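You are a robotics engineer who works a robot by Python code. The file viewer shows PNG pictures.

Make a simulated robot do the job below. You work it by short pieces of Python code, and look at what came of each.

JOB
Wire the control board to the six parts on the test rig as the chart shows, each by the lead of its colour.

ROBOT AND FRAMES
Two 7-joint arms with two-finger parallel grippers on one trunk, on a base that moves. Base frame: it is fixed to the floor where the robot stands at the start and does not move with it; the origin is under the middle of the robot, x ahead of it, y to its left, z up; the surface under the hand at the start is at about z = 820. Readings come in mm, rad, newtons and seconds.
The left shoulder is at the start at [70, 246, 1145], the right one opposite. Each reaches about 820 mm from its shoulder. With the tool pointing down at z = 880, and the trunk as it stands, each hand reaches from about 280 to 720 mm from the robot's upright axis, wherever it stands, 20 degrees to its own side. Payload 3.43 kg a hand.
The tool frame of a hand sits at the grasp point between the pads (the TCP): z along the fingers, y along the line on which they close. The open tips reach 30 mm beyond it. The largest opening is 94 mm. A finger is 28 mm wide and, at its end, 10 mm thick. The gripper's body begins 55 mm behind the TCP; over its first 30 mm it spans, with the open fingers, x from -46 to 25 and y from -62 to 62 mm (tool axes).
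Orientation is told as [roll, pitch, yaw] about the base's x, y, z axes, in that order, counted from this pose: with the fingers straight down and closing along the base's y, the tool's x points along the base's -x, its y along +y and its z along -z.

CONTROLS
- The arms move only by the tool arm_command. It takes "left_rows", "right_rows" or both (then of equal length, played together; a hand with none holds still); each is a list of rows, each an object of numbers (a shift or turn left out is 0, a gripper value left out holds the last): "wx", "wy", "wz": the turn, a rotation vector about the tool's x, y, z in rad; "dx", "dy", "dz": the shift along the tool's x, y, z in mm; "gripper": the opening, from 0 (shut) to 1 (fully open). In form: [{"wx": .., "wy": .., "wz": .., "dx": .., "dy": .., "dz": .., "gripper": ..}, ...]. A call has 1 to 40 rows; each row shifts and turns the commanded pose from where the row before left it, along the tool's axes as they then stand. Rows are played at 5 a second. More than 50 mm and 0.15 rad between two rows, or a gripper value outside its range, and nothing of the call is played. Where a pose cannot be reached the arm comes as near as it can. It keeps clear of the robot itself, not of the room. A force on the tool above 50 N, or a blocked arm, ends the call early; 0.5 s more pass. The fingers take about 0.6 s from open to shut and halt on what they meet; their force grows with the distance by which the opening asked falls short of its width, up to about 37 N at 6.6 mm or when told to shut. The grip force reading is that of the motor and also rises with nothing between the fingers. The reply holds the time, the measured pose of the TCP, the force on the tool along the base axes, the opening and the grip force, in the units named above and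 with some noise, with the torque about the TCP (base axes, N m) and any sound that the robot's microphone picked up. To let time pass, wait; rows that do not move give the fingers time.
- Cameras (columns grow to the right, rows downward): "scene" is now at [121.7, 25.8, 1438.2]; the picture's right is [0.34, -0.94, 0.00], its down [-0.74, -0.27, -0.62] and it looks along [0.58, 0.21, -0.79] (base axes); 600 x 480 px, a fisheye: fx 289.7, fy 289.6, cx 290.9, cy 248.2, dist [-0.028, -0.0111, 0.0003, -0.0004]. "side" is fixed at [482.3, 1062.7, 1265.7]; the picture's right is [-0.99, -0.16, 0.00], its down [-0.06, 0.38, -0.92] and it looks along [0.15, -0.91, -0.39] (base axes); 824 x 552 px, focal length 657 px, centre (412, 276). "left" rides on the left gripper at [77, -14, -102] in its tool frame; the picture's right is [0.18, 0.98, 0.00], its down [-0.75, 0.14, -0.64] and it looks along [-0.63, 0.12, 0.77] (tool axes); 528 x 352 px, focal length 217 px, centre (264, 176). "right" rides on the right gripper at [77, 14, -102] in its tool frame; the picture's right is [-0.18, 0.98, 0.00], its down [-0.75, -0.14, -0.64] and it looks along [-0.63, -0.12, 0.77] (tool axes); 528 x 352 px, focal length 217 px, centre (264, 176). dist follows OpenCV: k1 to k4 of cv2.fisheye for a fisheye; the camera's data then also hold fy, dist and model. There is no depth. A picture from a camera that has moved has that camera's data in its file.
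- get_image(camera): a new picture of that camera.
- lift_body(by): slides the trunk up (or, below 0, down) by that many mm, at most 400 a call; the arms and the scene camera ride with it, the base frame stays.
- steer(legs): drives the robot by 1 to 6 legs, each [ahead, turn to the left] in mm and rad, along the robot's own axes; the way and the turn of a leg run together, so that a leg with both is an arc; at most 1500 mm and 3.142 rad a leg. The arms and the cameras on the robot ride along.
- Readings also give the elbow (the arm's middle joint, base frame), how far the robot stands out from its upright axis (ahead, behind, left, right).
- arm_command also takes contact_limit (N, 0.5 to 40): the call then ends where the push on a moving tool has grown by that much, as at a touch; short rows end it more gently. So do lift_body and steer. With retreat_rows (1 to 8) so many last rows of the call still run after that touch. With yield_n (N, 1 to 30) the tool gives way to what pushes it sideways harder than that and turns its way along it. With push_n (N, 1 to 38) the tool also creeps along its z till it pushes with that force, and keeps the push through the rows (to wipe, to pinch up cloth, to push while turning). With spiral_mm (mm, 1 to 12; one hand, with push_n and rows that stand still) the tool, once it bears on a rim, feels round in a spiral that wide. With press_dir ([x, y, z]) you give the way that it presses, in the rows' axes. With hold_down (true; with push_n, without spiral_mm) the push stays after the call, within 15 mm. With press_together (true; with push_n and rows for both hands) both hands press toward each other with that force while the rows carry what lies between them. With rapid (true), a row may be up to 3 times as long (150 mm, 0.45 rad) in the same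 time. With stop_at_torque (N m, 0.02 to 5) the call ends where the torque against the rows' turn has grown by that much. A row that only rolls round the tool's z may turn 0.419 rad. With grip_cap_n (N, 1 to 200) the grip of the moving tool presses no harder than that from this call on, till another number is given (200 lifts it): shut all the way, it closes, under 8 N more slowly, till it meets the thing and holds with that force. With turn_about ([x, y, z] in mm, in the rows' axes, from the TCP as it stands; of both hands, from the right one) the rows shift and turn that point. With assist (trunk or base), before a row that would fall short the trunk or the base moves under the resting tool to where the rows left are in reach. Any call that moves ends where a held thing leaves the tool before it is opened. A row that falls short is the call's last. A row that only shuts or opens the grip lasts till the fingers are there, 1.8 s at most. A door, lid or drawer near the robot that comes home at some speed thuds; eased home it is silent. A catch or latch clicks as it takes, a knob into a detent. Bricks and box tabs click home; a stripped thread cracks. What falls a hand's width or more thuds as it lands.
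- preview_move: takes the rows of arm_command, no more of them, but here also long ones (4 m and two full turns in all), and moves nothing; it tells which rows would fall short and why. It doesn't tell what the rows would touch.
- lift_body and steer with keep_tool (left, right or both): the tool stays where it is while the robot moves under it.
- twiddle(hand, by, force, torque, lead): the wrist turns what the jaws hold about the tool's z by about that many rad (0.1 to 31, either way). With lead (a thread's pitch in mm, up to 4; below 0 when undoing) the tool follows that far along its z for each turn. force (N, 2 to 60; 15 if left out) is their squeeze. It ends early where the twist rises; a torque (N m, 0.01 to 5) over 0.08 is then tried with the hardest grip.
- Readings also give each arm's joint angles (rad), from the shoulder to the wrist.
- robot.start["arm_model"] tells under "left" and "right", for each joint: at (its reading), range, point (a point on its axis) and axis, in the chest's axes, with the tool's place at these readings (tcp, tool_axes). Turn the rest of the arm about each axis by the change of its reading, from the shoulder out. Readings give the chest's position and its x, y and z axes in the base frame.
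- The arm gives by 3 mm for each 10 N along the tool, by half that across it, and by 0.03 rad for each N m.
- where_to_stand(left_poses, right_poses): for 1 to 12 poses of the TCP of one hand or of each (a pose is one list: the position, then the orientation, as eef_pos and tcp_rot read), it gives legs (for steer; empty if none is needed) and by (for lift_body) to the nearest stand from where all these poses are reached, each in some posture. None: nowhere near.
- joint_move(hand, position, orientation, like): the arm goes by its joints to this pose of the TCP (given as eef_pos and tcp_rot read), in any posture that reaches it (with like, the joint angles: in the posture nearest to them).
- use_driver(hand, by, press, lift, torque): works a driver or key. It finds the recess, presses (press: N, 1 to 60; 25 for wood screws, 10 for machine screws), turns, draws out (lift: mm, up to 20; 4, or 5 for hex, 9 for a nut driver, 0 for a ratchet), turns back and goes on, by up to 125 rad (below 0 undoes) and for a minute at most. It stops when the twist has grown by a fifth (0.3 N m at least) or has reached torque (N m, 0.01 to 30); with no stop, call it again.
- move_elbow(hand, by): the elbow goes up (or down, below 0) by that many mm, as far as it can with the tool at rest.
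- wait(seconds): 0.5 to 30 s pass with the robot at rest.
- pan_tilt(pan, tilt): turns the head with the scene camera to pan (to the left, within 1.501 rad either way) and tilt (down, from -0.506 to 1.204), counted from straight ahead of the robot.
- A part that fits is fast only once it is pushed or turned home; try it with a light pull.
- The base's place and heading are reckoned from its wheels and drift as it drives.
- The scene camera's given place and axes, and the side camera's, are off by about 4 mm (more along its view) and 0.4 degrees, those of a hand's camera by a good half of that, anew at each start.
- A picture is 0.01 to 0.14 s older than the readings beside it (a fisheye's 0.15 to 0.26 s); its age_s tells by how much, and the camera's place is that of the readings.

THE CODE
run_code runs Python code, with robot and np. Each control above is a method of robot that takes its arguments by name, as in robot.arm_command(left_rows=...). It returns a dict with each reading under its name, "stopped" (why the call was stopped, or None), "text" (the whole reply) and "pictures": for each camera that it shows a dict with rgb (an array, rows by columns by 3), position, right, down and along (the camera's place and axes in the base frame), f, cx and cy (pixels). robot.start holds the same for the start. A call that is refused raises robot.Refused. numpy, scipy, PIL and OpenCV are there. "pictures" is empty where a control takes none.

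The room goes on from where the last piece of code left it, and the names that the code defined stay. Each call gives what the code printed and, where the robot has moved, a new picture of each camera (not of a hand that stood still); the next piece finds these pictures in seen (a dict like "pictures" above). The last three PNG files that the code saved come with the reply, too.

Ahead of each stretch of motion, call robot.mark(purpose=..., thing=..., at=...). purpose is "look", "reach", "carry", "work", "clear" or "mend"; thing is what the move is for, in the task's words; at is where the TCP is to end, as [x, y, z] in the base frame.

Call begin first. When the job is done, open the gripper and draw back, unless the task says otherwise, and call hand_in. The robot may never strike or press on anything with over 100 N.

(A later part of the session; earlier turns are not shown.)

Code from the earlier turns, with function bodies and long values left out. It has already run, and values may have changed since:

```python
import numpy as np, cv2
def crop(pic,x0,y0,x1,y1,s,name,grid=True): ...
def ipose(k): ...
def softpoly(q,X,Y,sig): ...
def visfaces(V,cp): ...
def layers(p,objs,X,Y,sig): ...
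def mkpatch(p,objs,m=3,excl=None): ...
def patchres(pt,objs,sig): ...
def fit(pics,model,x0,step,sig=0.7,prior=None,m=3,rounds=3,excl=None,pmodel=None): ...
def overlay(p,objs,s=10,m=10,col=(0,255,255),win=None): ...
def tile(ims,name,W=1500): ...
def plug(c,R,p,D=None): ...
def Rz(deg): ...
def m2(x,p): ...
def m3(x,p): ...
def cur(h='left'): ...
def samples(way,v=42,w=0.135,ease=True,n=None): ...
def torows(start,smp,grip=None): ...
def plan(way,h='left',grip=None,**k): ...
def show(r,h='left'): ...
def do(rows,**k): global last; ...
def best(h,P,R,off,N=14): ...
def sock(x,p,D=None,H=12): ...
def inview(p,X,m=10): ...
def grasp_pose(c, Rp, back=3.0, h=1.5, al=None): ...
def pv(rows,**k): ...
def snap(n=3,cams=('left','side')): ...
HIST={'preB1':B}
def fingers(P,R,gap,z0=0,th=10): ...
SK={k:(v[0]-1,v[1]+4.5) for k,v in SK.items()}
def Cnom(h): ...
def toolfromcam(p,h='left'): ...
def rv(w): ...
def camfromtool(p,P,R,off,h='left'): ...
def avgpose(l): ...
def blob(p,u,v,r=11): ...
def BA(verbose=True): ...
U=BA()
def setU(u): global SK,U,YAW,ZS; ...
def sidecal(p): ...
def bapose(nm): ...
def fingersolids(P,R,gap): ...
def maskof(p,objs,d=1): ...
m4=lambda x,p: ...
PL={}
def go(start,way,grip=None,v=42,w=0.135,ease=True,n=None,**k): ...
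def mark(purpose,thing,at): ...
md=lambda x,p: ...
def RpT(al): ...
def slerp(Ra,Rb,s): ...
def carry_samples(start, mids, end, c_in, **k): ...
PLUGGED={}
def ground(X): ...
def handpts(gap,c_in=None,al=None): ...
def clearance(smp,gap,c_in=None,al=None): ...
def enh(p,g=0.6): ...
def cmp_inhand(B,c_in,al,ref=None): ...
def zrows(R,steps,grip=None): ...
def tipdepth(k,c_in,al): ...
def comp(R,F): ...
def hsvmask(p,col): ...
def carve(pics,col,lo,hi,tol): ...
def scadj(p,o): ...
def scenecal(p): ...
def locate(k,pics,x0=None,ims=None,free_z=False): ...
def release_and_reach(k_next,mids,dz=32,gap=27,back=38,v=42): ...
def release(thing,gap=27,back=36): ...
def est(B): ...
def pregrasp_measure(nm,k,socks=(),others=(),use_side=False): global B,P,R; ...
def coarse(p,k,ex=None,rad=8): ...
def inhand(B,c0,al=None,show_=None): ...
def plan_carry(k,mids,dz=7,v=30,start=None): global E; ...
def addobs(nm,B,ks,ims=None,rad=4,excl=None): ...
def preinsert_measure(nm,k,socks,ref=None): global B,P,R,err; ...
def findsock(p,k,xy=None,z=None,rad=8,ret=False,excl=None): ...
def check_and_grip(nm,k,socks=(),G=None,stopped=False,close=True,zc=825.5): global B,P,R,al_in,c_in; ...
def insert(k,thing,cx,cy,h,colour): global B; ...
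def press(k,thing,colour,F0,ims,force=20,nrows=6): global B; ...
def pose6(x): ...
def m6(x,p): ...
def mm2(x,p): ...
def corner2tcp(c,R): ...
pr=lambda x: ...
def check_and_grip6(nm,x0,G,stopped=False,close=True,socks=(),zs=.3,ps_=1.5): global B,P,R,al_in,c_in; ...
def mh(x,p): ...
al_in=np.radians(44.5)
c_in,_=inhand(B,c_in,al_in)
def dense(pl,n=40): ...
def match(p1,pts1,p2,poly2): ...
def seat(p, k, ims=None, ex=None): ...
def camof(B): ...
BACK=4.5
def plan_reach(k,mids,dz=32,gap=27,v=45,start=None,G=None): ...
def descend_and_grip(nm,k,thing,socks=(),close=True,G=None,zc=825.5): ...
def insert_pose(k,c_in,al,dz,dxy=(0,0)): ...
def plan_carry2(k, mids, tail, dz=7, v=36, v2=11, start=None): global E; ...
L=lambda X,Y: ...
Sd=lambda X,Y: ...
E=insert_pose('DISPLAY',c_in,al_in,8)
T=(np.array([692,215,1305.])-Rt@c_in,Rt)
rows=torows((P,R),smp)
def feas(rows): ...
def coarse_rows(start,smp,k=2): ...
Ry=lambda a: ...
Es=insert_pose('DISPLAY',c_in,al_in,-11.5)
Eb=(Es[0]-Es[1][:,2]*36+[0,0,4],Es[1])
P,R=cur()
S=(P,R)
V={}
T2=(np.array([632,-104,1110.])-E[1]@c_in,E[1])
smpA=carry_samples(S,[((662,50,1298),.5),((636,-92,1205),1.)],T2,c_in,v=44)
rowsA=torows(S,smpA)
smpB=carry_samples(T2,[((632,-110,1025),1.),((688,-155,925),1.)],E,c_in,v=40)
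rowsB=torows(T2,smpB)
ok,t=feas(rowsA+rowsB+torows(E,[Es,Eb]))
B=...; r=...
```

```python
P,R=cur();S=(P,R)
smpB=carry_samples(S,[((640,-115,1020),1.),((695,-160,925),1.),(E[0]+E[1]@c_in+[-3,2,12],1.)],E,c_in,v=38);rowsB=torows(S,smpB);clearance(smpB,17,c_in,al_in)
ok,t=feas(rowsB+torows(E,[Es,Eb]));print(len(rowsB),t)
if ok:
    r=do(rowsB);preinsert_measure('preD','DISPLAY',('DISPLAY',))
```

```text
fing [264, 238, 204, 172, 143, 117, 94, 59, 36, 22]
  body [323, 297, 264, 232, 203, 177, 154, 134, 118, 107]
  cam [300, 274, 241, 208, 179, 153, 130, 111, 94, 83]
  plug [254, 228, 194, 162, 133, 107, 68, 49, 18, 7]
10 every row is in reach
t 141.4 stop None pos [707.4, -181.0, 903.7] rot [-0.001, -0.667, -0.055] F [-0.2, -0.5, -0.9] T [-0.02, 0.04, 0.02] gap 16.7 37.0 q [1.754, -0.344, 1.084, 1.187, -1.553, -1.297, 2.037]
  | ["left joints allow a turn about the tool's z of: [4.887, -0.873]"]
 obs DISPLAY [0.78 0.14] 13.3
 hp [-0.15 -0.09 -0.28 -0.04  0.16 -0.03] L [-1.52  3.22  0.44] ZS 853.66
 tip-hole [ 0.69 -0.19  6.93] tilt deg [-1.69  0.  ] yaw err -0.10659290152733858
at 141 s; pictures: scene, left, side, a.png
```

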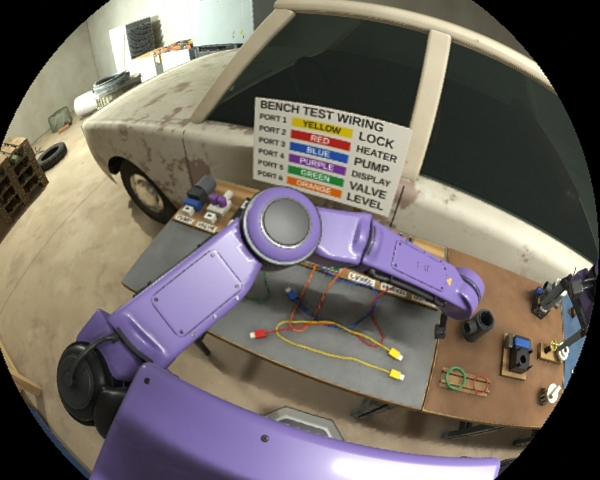

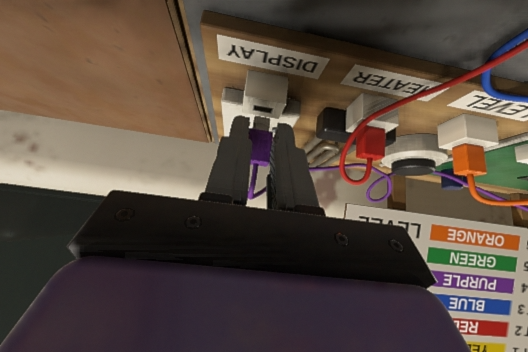

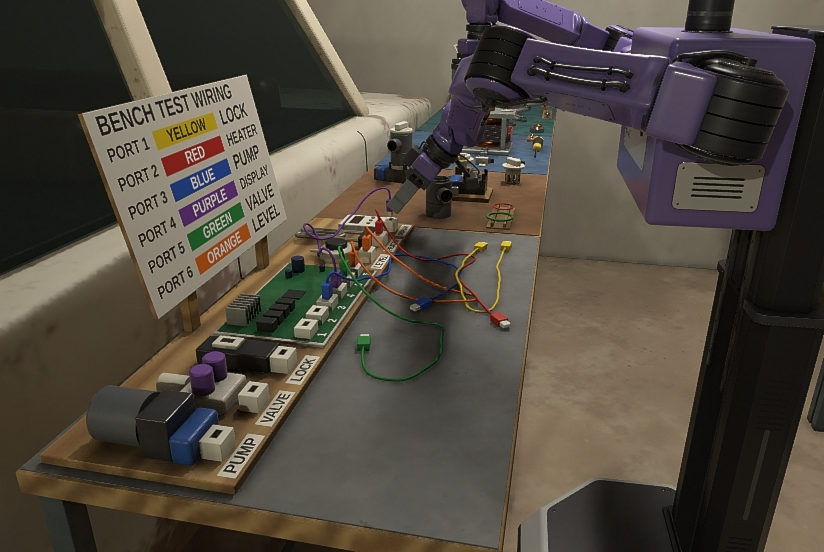

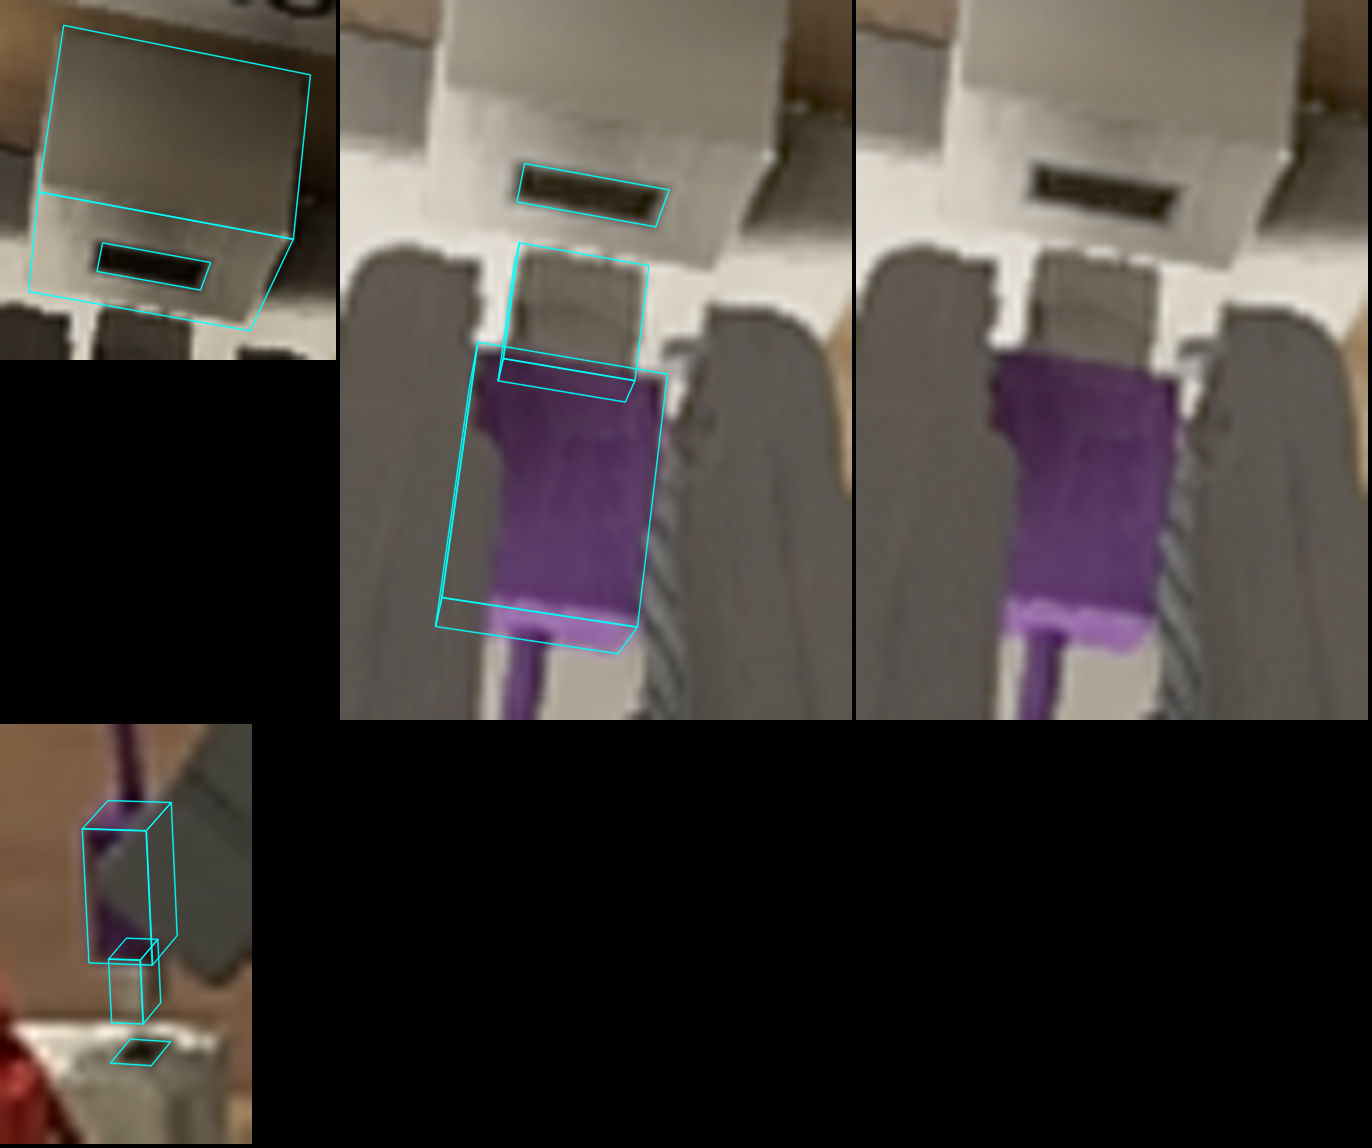

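```python
ok=insert('DISPLAY','purple lead in DISPLAY',-0.6,0.2,err[2],'purple');print(ok,PLUGGED)
```

```text
t 142.8 stop None pos [706.5, -180.9, 892.2] rot [-0.005, -0.672, -0.055] F [0.2, 0.1, 3.5] T [-0.04, -0.08, -0.03] gap 16.7 37.1 q [1.703, -0.333, 1.108, 1.178, -1.607, -1.321, 2.046]
  | ["left joints allow a turn about the tool's z of: [5.061, -0.873]"]
 depth 4.6 dF [0.4 0.6 4.4]
t 144.4 stop None pos [706.5, -181.1, 883.8] rot [-0.002, -0.683, -0.052] F [-2.9, 0.7, 15.0] T [0.02, -0.29, 0.01] gap 16.7 37.4 q [1.688, -0.346, 1.086, 1.162, -1.628, -1.302, 2.054]
  | ["left joints allow a turn about the tool's z of: [5.061, -0.873]", 'heard: snap']
 tip [  1.33   0.57 -11.57]
t 145.5 stop None pos [707.4, -180.3, 885.5] rot [-0.001, -0.665, -0.055] F [-2.0, -2.4, -2.0] T [-0.05, 0.1, -0.02] gap 16.7 36.9 q [1.698, -0.34, 1.091, 1.169, -1.604, -1.302, 2.04]
  | ["left joints allow a turn about the tool's z of: [5.061, -0.873]"]
 tip [  1.48   1.38 -10.34] dF [-1.9  -2.15 -1.55]
True {'3': 'blue', '6': 'orange', 'LEVEL': 'orange', 'HEATER': 'red', '4': 'purple', '5': 'green', 'DISPLAY': 'purple'}
at 146 s; pictures: scene, left, side, a.png
```

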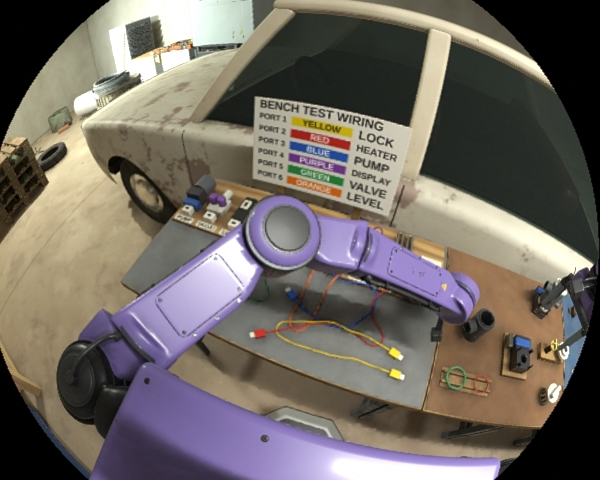

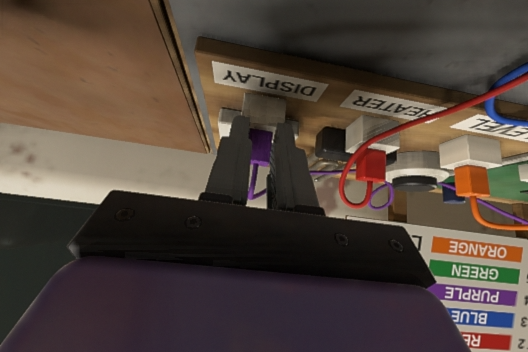

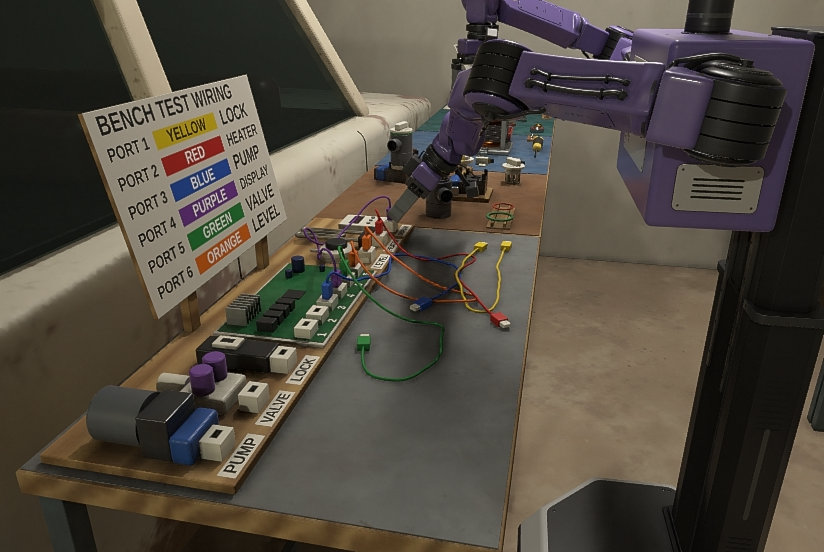

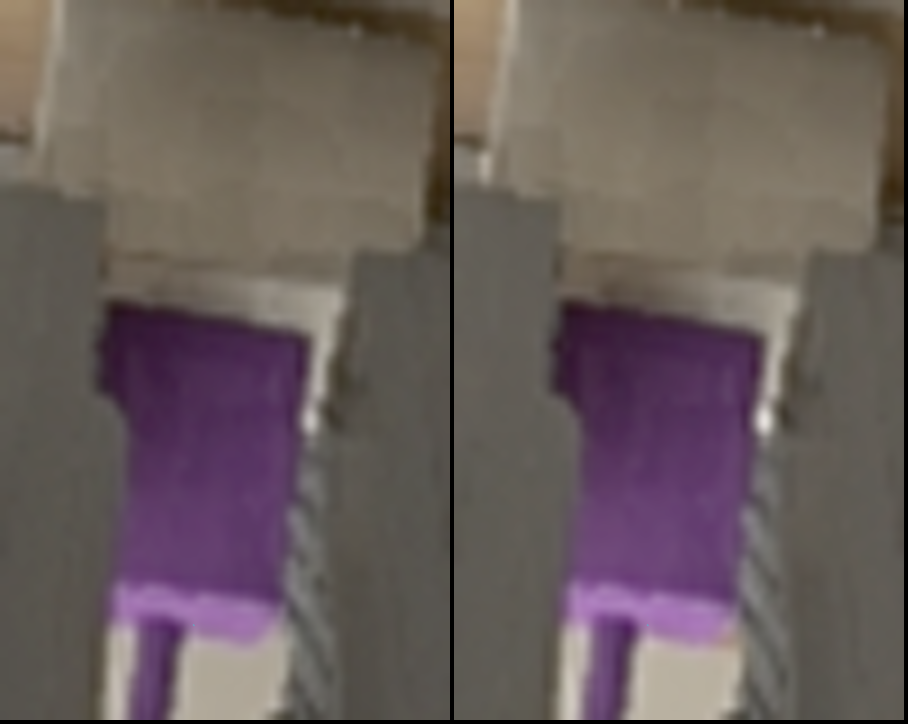

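```python
P,R=cur();S=(P-R[:,2]*36+[0,0,4],R)
rows,pre=plan_reach('G1',[((672,-150,965),0.04),((660,0,985),0.35),((660,200,960),0.82)],dz=30,start=S)
ok,t=feas(torows((P,R),samples([(P,R),S],v=22))+rows);print(len(rows),t)
if ok:
    r=release('purple lead in DISPLAY')
    B=snap();HIST['relD']=B
    p=camfromtool(B['left'],*est(B),U['L']);ims=[]
    seat(p,'DISPLAY',ims)
    ims.append(cv2.resize(enh(p)['rgb'][20:230,200:528],None,fx=4,fy=4,interpolation=cv2.INTER_CUBIC))
    tile(ims,'b.png',1800)
```

```text
fing [61, 98, 112, 116, 119, 120, 121, 122, 122, 120, 117, 114, 110, 107, 103, 98, 84, 59, 36, 27]
  body [134, 163, 173, 177, 179, 181, 183, 183, 184, 179, 172, 165, 158, 150, 143, 135, 118, 91, 67, 57]
  cam [112, 144, 164, 179, 192, 204, 215, 225, 235, 241, 244, 246, 247, 246, 244, 240, 226, 198, 174, 163]
20 every row is in reach
t 148.0 stop None pos [684.4, -178.2, 918.0] rot [0.0, -0.673, -0.059] F [-0.4, 0.3, -0.4] T [0.03, 0.0, 0.01] gap 26.8 0.1 q [1.806, -0.311, 1.126, 1.3, -1.541, -1.361, 2.112]
  | ["left joints allow a turn about the tool's z of: [5.061, -0.873]"]
 seat DISPLAY gap 1.75 off [-2.51  0.34 -0.1 ] 12.6
at 148 s; pictures: scene, left, side, b.png
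```

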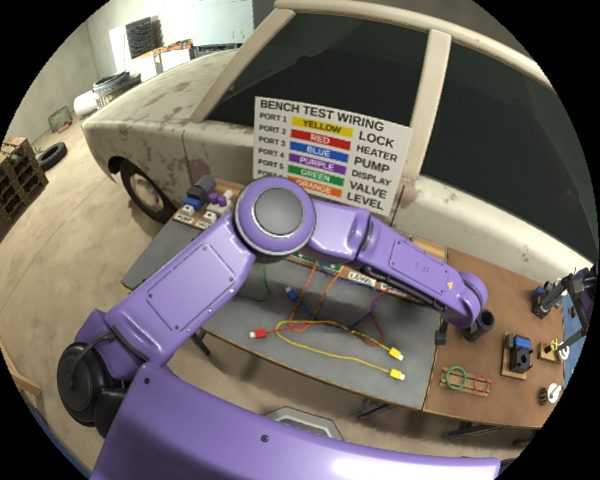

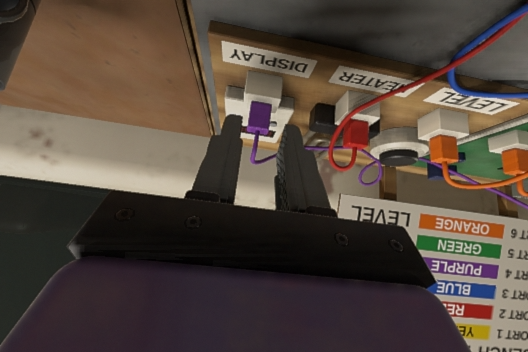

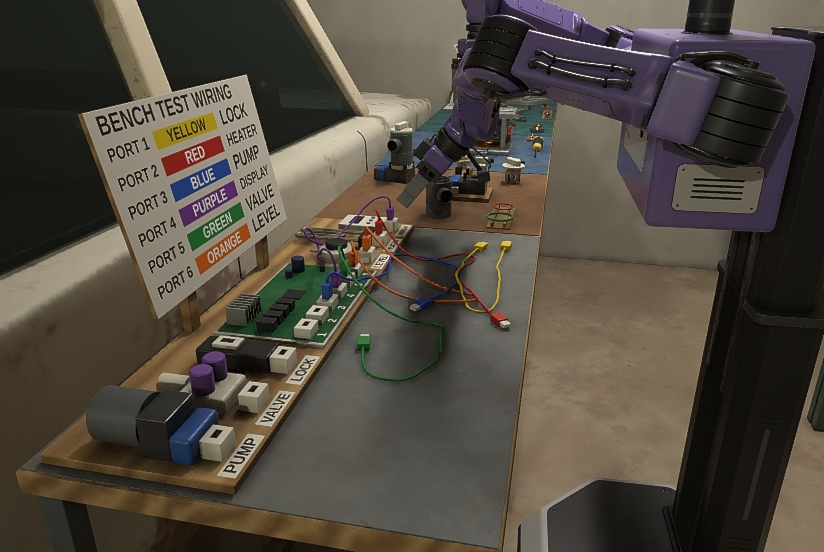

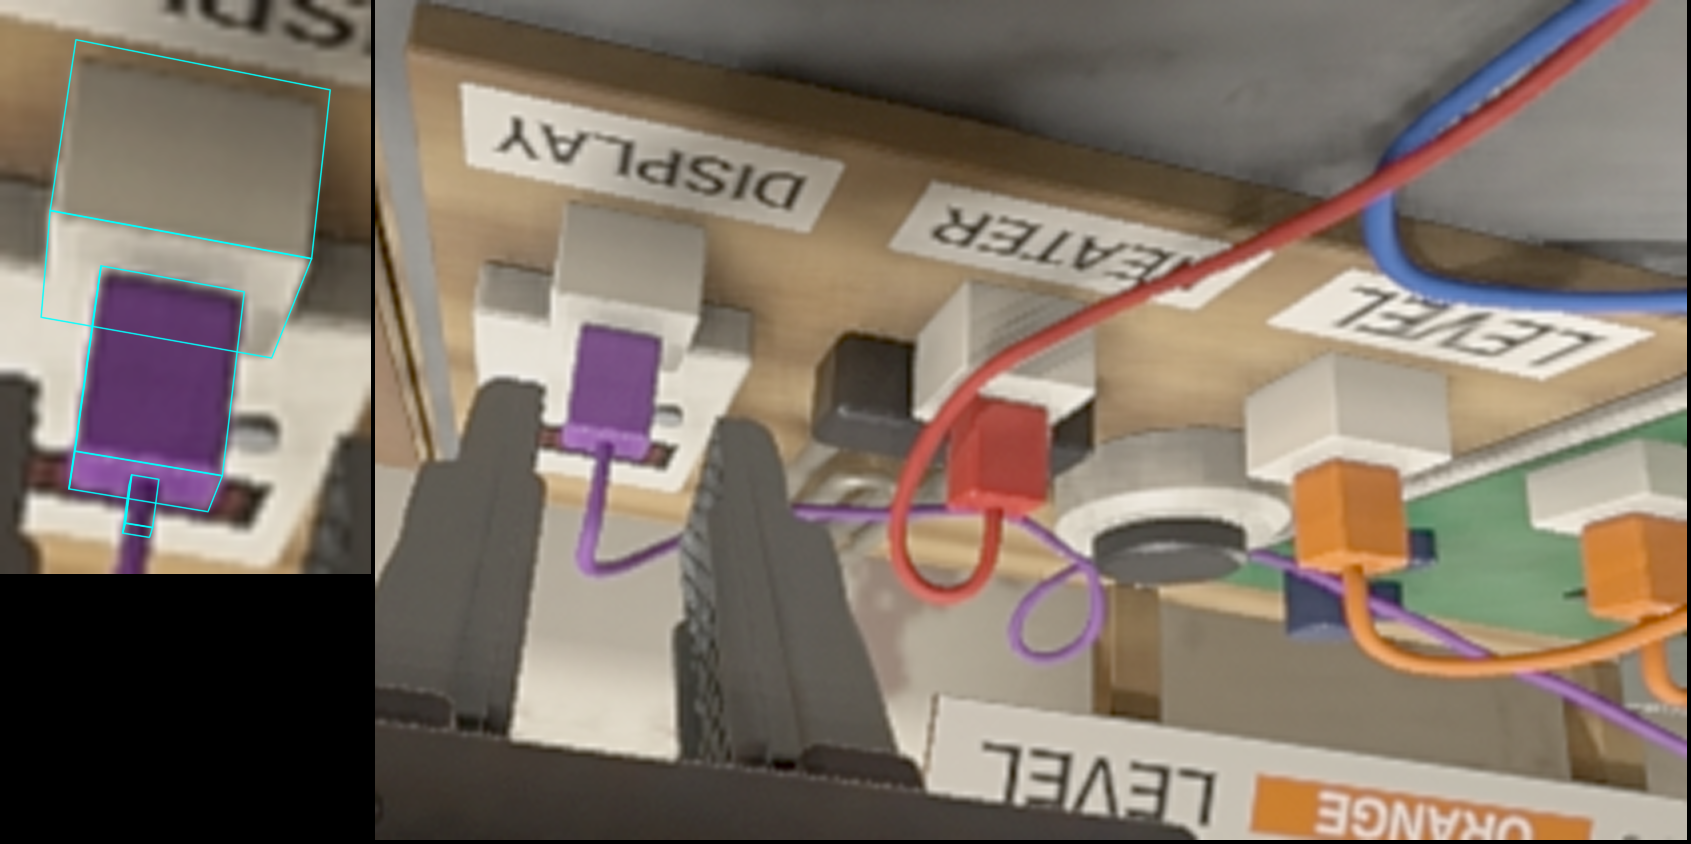

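```python
rows,pre=plan_reach('G1',[((672,-150,962),0.04),((660,0,980),0.35),((660,205,955),0.82)],dz=30)
ok,t=feas(rows);print(len(rows),t)
if ok:
    mark('reach','green lead, plug for VALVE',pre[0]);r=do(rows)
    p=pregrasp_measure('preG1','G1',socks=('1','2'))
```

```text
fing [63, 97, 109, 112, 114, 116, 116, 117, 117, 115, 112, 109, 105, 102, 97, 93, 80, 57, 36, 27]
  body [134, 161, 169, 172, 175, 176, 177, 178, 178, 174, 167, 160, 152, 145, 138, 130, 115, 89, 67, 57]
  cam [111, 143, 160, 174, 187, 198, 210, 220, 230, 236, 239, 241, 242, 241, 239, 236, 222, 197, 174, 163]
20 every row is in reach
t 152.6 stop None pos [666.8, 298.7, 881.4] rot [0.001, 0.875, 1.933] F [-0.2, 0.3, -1.0] T [-0.01, 0.0, -0.02] gap 26.8 0.1 q [1.632, 1.401, 1.11, 1.796, -0.469, -0.864, 1.972]
  | ["left joints allow a turn about the tool's z of: [5.061, -1.047]"]
 obs 1 [-0.37 -0.4 ] 7.0
 obs 2 [-0.43 -0.19] 8.6
 hp [ 0.14  0.32  0.29 -0.28 -0.3   0.51] L [-1.53  3.22  0.38] ZS 853.6904848999183
G1 [678.5  282.84 -81.6 ] was [675.86 281.38 -69.36] 7.8
at 153 s; pictures: scene, left, side, a.png
```

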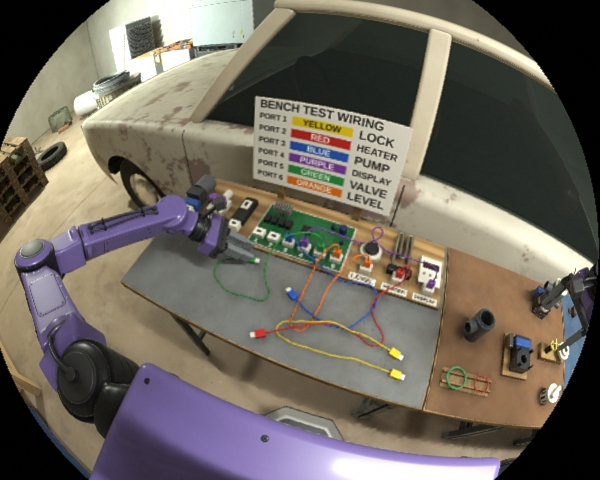

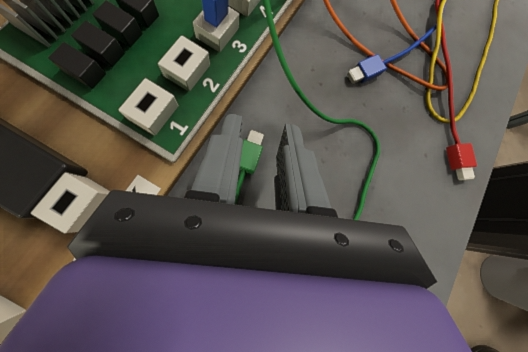

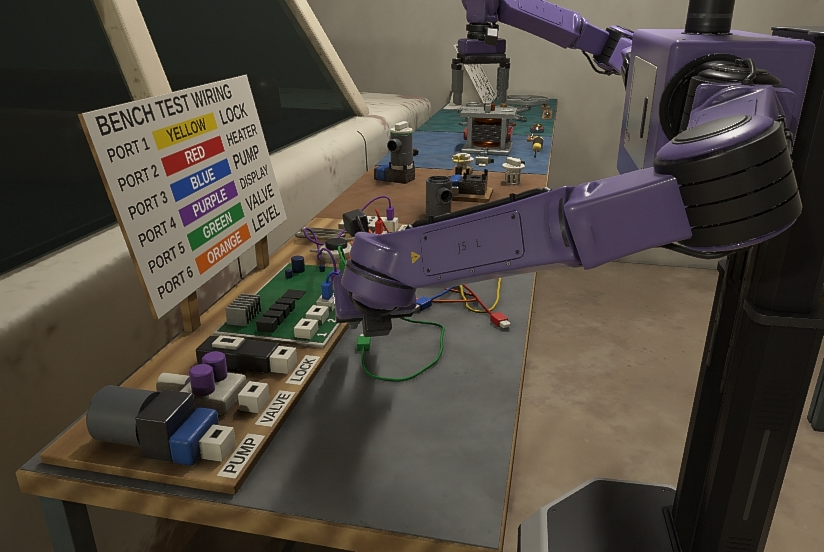

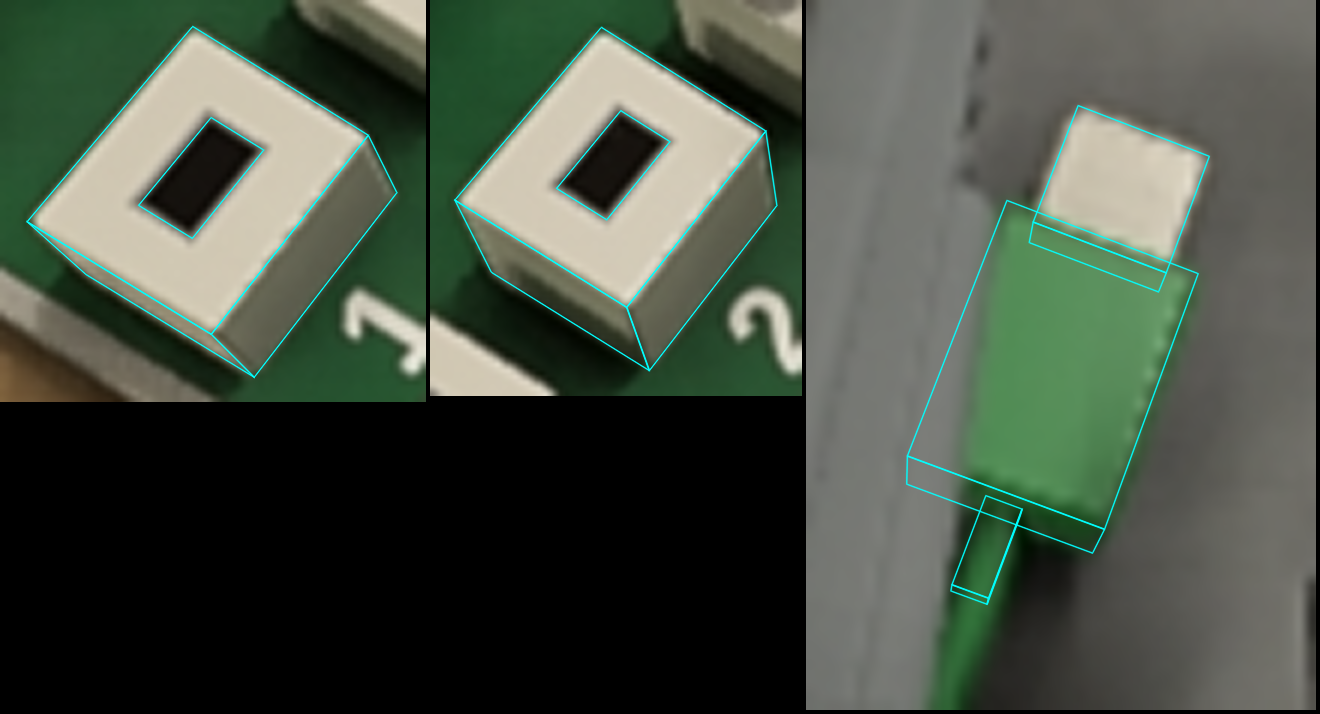

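```python
G=grasp_pose([*PL['G1'][:2],825.5],Rz(PL['G1'][2]),back=BACK,h=1.3)
clearance([G],27);print(pv(torows((P,R),samples([(P,R),(G[0]+[0,0,15],G[1]),G],v=12))))
descend_and_grip('G1','G1','green lead, plug for VALVE',socks=('1','2'),G=G)
```

```text
fing [-2]
  body [11]
  cam [133]
every row is in reach
t 154.5 stop None pos [675.2, 300.2, 852.2] rot [0.002, 0.869, 1.718] F [-0.6, 0.7, 0.2] T [-0.04, -0.01, 0.02] gap 26.8 0.0 q [1.489, 1.248, 1.192, 1.569, -0.293, -1.089, 1.777]
  | ["left joints allow a turn about the tool's z of: [5.061, -1.92]"]
 aim [675.8  301.12 851.31] [0.   0.87 1.72]
 obs 1 [-0.19 -0.66] 7.8
 obs 2 [-0.2  -0.52] 10.0
 P [675.97 300.64 851.15] plug [678.   282.57 -80.9 ] z by size 821.2 in tool [-7.92  0.62 30.42] corner z 821.12 back 4.23
t 155.0 stop None pos [675.2, 300.3, 852.0] rot [0.004, 0.869, 1.719] F [0.0, 1.0, -0.6] T [0.0, 0.01, -0.01] gap 16.8 37.3 q [1.489, 1.248, 1.192, 1.569, -0.293, -1.089, 1.777]
  | ["left joints allow a turn about the tool's z of: [5.061, -1.92]"]
 inhand d [0.23] 12.0 c [-7.77  0.   30.59]
at 155 s; pictures: scene, left, side, a.png
```

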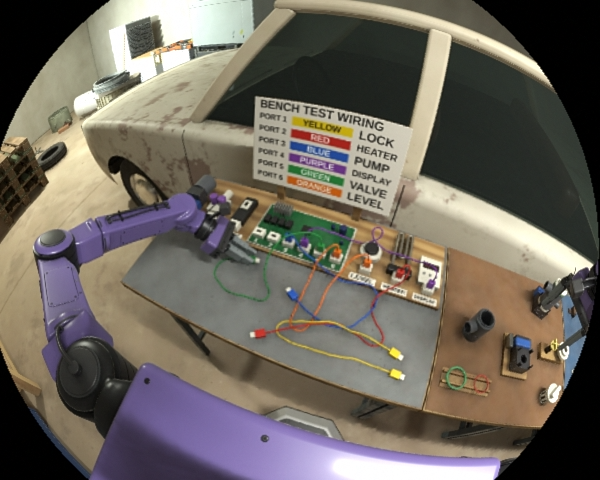

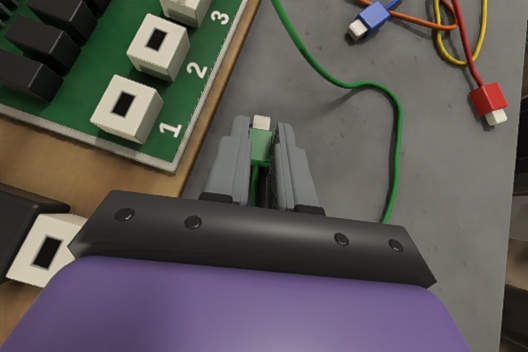

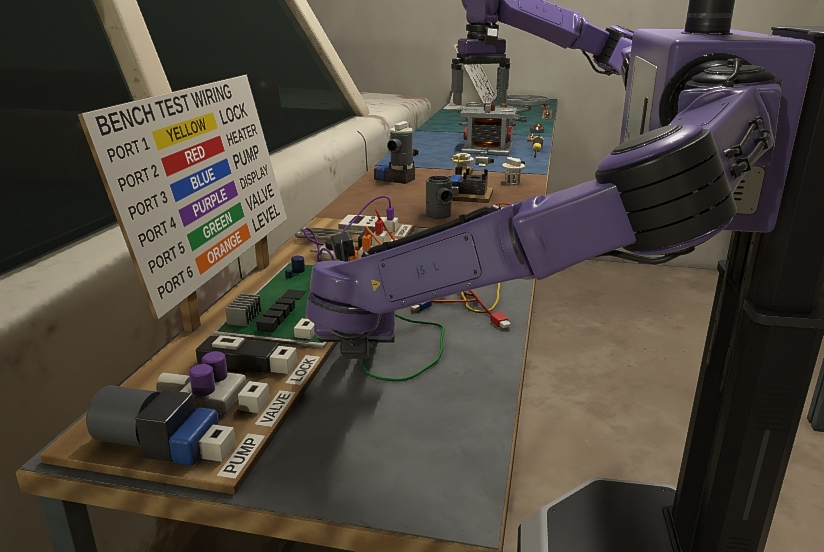

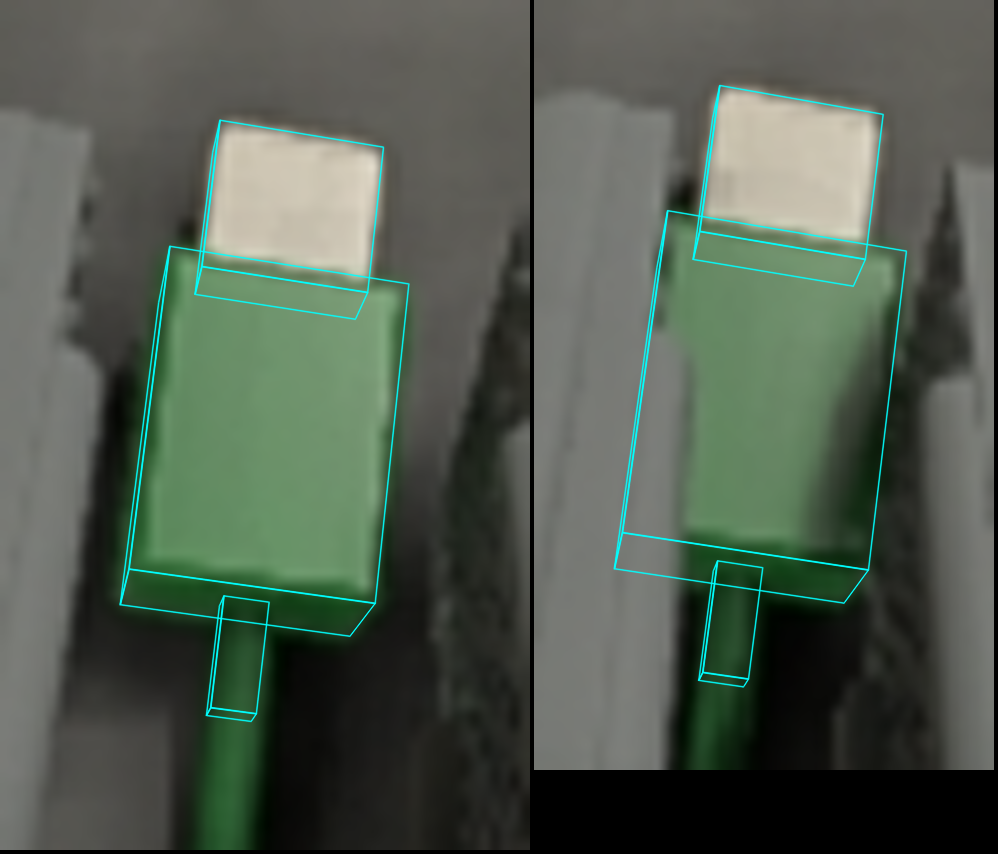

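```python
rows=plan_carry('VALVE',[((652,385,880),0.25),((652,505,905),0.62),((715,497,915),0.92),((756,465,900),1.0)],dz=8,v=32)
ok,t=feas(rows)
if ok:
    mark('carry','green lead to VALVE',E[0]);r=do(rows)
    preinsert_measure('preV','VALVE',('VALVE',))
```

```text
fing [6, 19, 31, 38, 44, 50, 56, 60, 65, 69, 71, 72, 73, 75, 76, 77, 76, 53, 34, 22]
  body [25, 46, 67, 77, 86, 95, 104, 113, 122, 130, 135, 135, 136, 137, 137, 138, 137, 128, 116, 107]
  cam [144, 159, 172, 180, 186, 190, 192, 192, 191, 188, 183, 174, 165, 155, 145, 135, 123, 106, 92, 82]
  plug [5, 17, 27, 34, 39, 43, 46, 49, 51, 54, 56, 57, 60, 62, 64, 66, 66, 43, 16, 7]
20 every row is in reach [741.38 460.59 903.64]
t 159.6 stop None pos [741.8, 462.1, 901.2] rot [-0.005, -0.672, -0.045] F [0.6, -0.5, 0.1] T [-0.01, 0.05, -0.02] gap 16.8 37.7 q [1.78, 1.454, 1.089, 1.752, -1.644, -0.759, 0.586]
  | ["left joints allow a turn about the tool's z of: [3.491, -2.269]"]
 obs VALVE [-1.09 -0.48] 15.0
 hp [ 0.2   0.35  0.39  0.17 -0.2   0.09] L [-1.6   3.23  0.32] ZS 853.72
 tip-hole [0.72 1.39 6.1 ] tilt deg [-1.57 -0.08] yaw err 0.35642256369533243
at 160 s; pictures: scene, left, side, a.png
```

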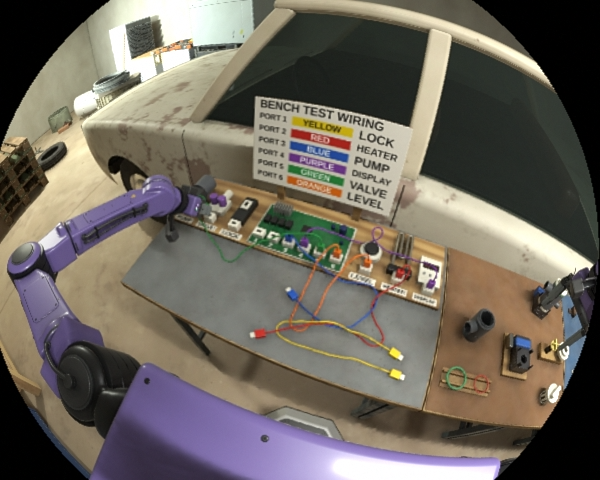

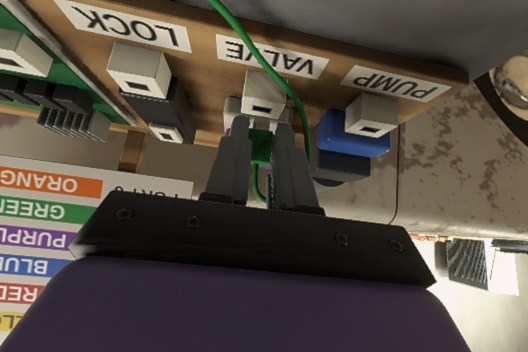

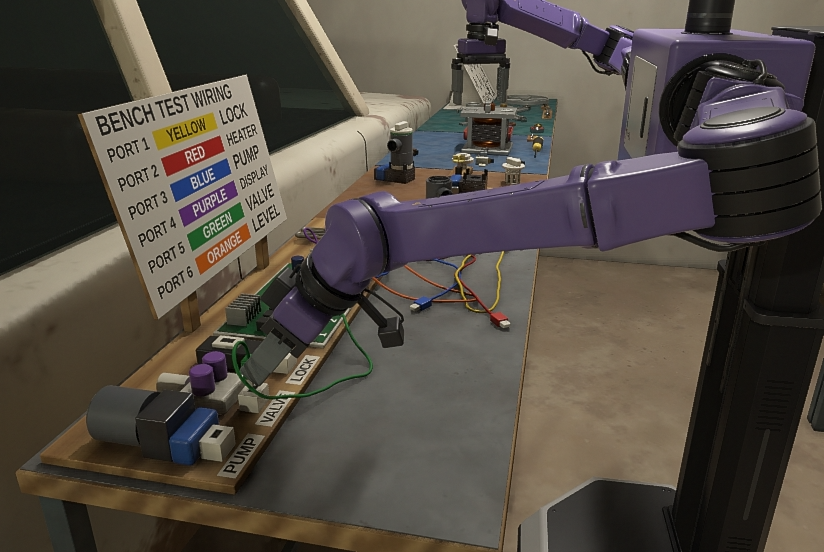

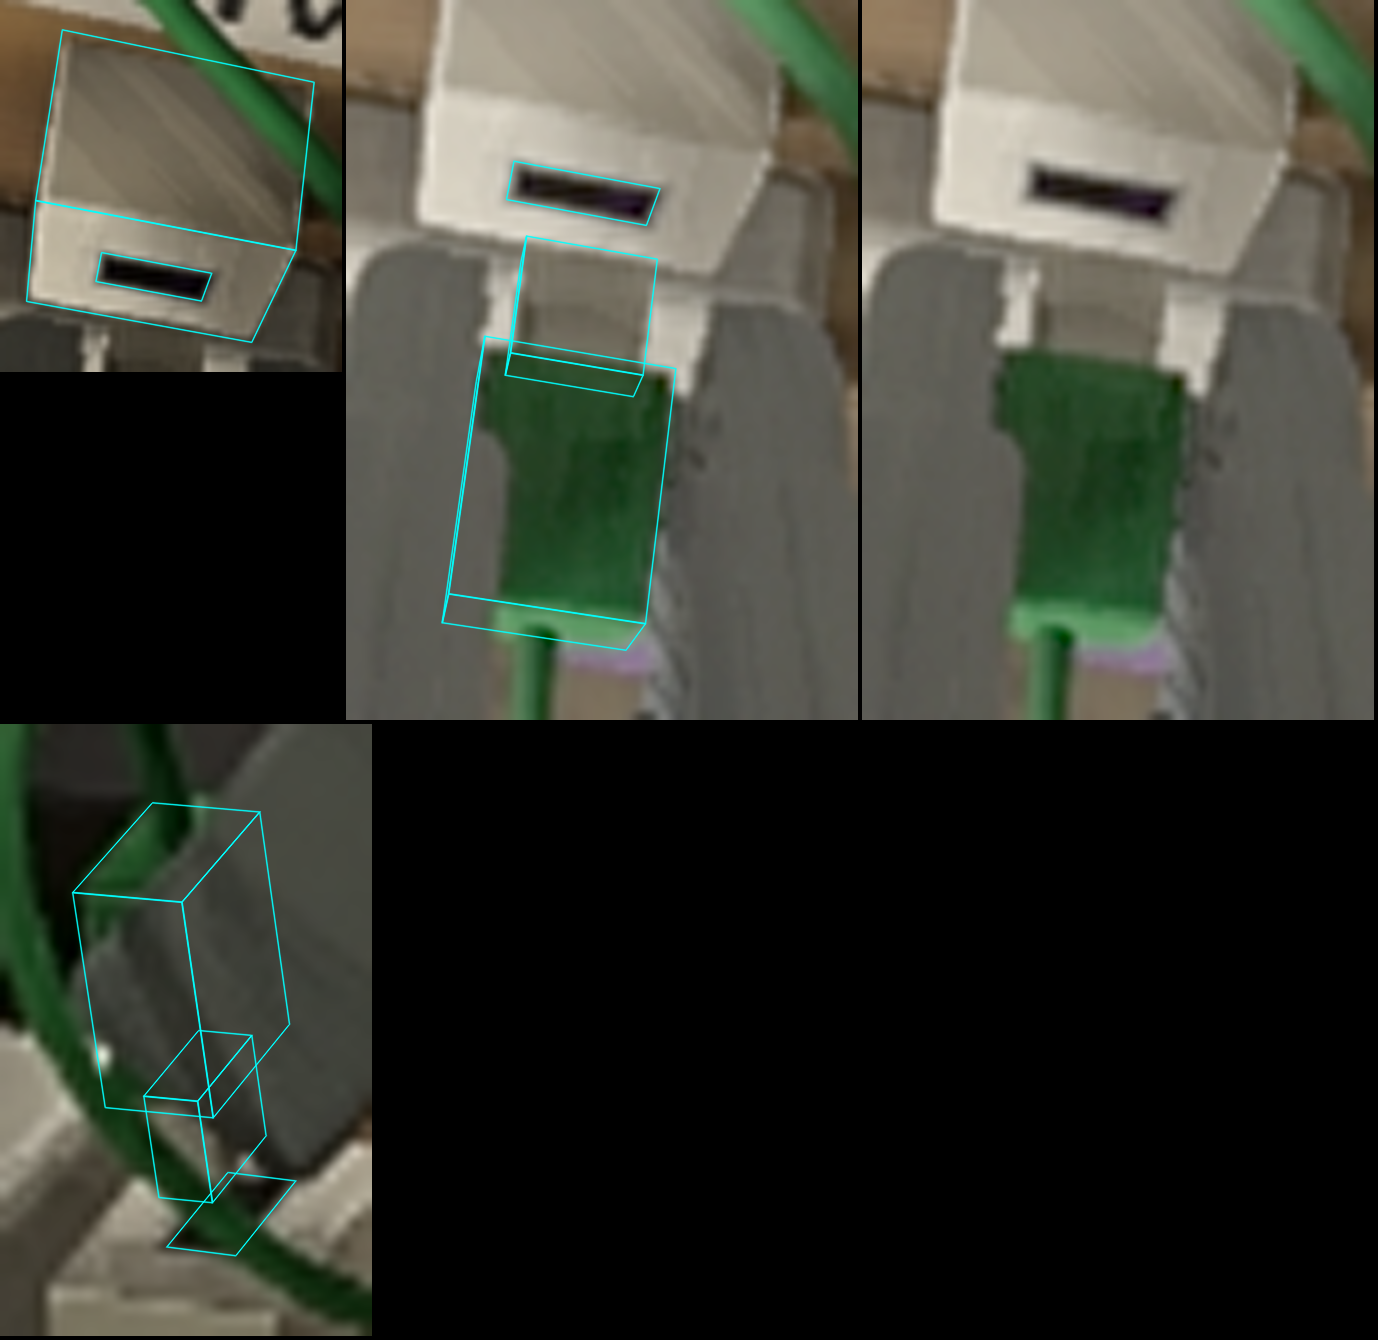

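```python
p=camfromtool(B['left'],P,R,U['L']);ps=sidecal(B['side'])
crop(enh(p),200,0,340,190,5,'b.png');crop(enh(ps),220,335,330,425,10,'c.png')
```

```text
at 160 s; pictures: b.png, c.png
```

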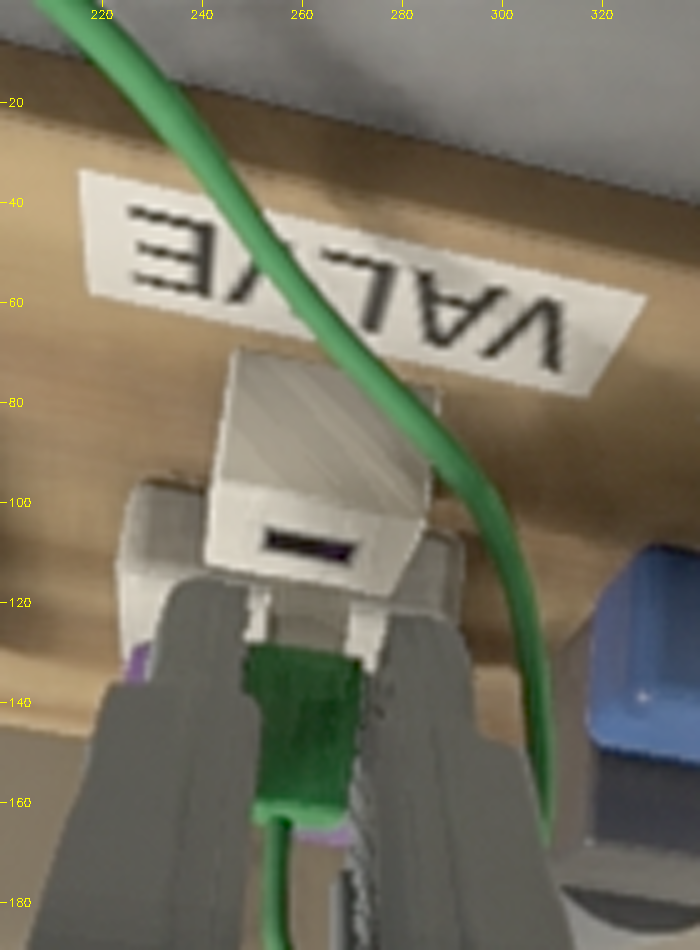

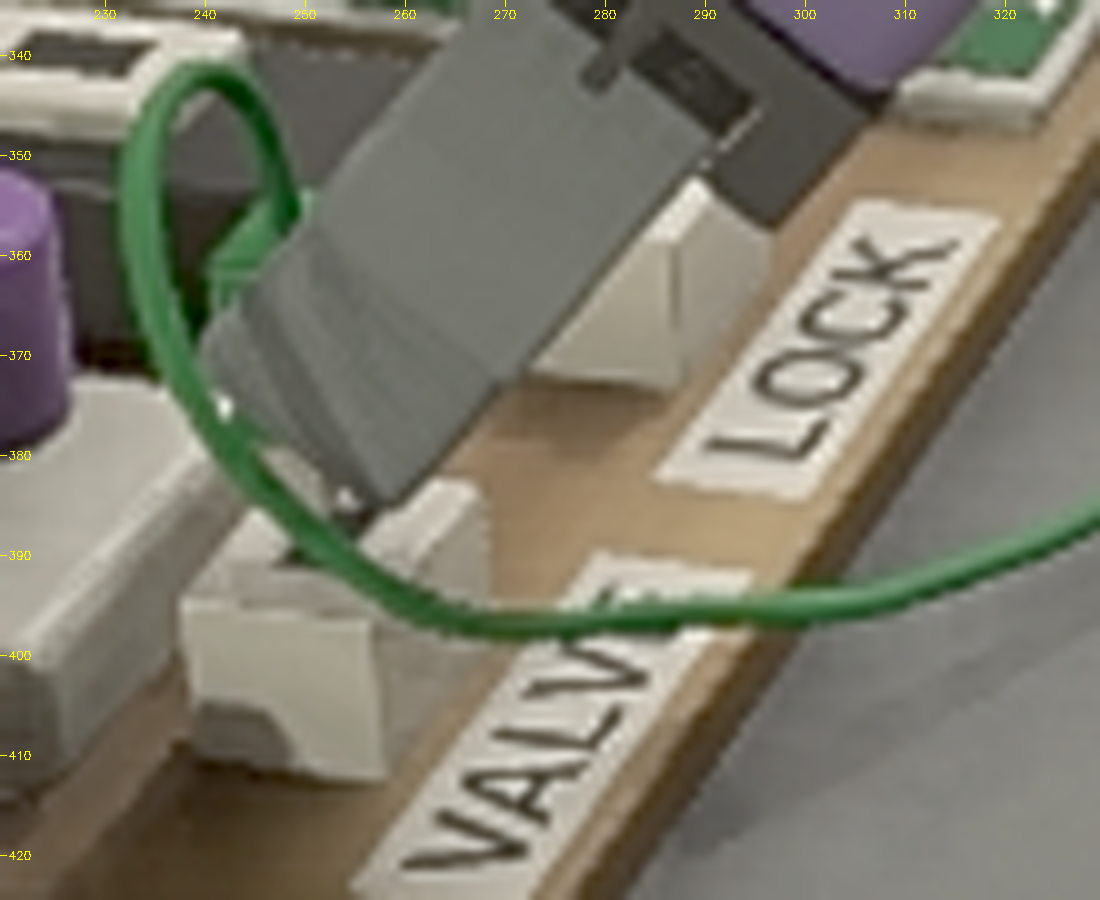

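```python
gs=[(220+X/10,335+Y/10) for X,Y in [(170,90),(140,170),(150,290),(200,400),(270,495),(350,570),(430,615),(520,625),(700,610),(860,598),(1000,555),(1095,510)]]
o=match(p,[(308,160),(306,135),(301,110),(294,95),(283,83),(268,68),(252,48),(235,22)],ps,gs)
print(SK['VALVE'])
```

```text
(308, 160) [759.08 495.5  889.78] tool [-4.61 34.45 18.86] res 0.0
(306, 135) [752.47 490.97 874.85] tool [ 9.69 29.65 26.58] res 0.0
(301, 110) [744.36 484.27 862.06] tool [23.77 22.61 31.75] res 0.0
(294, 95) [737.86 477.65 856.55] tool [32.04 15.7  32.23] res 0.0
(283, 83) [735.11 469.73 851.65] tool [36.96  7.67 34.6 ] res 0.1
(268, 68) [731.27 459.49 846.18] tool [43.   -2.72 36.82] res 0.0
(252, 48) [723.64 449.05 841.33] tool [ 51.61 -13.5   36.19] res 0.1
(235, 22) [713.04 439.35 837.37] tool [ 62.03 -23.68  33.01] res 0.1
(np.float64(765.8637981674386), np.float64(459.18601433670494))
at 160 s; pictures: none, as the robot has not moved
```

```python
ok=insert('VALVE','green lead in VALVE',-0.6,-1.15,err[2],'green');print(ok,PLUGGED)
```

```text
t 161.0 stop None pos [741.9, 460.0, 892.5] rot [-0.004, -0.678, -0.043] F [1.2, 0.9, 2.4] T [0.04, -0.16, 0.06] gap 16.8 37.2 q [1.765, 1.443, 1.075, 1.745, -1.679, -0.723, 0.604]
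  | ["left joints allow a turn about the tool's z of: [3.491, -2.269]"]
 depth 2.6 dF [0.6 1.4 2.3]
t 162.6 stop None pos [740.4, 460.9, 883.4] rot [-0.001, -0.689, -0.046] F [-3.5, 1.2, 14.8] T [0.09, -0.23, 0.03] gap 16.8 37.0 q [1.747, 1.431, 1.059, 1.733, -1.716, -0.675, 0.613]
  | ["left joints allow a turn about the tool's z of: [3.491, -2.269]", 'heard: snap']
 tip [ -0.29   0.51 -11.84]
t 163.7 stop None pos [742.0, 461.6, 883.9] rot [0.005, -0.674, -0.057] F [-0.8, 1.1, -0.2] T [0.05, -0.08, -0.01] gap 16.8 37.2 q [1.759, 1.435, 1.058, 1.738, -1.695, -0.702, 0.602]
  | ["left joints allow a turn about the tool's z of: [3.491, -2.269]"]
 tip [  0.69   1.25 -11.72] dF [-1.1   1.35 -0.25]
True {'3': 'blue', '6': 'orange', 'LEVEL': 'orange', 'HEATER': 'red', '4': 'purple', '5': 'green', 'DISPLAY': 'purple', 'VALVE': 'green'}
at 164 s; pictures: scene, left, side, a.png
```

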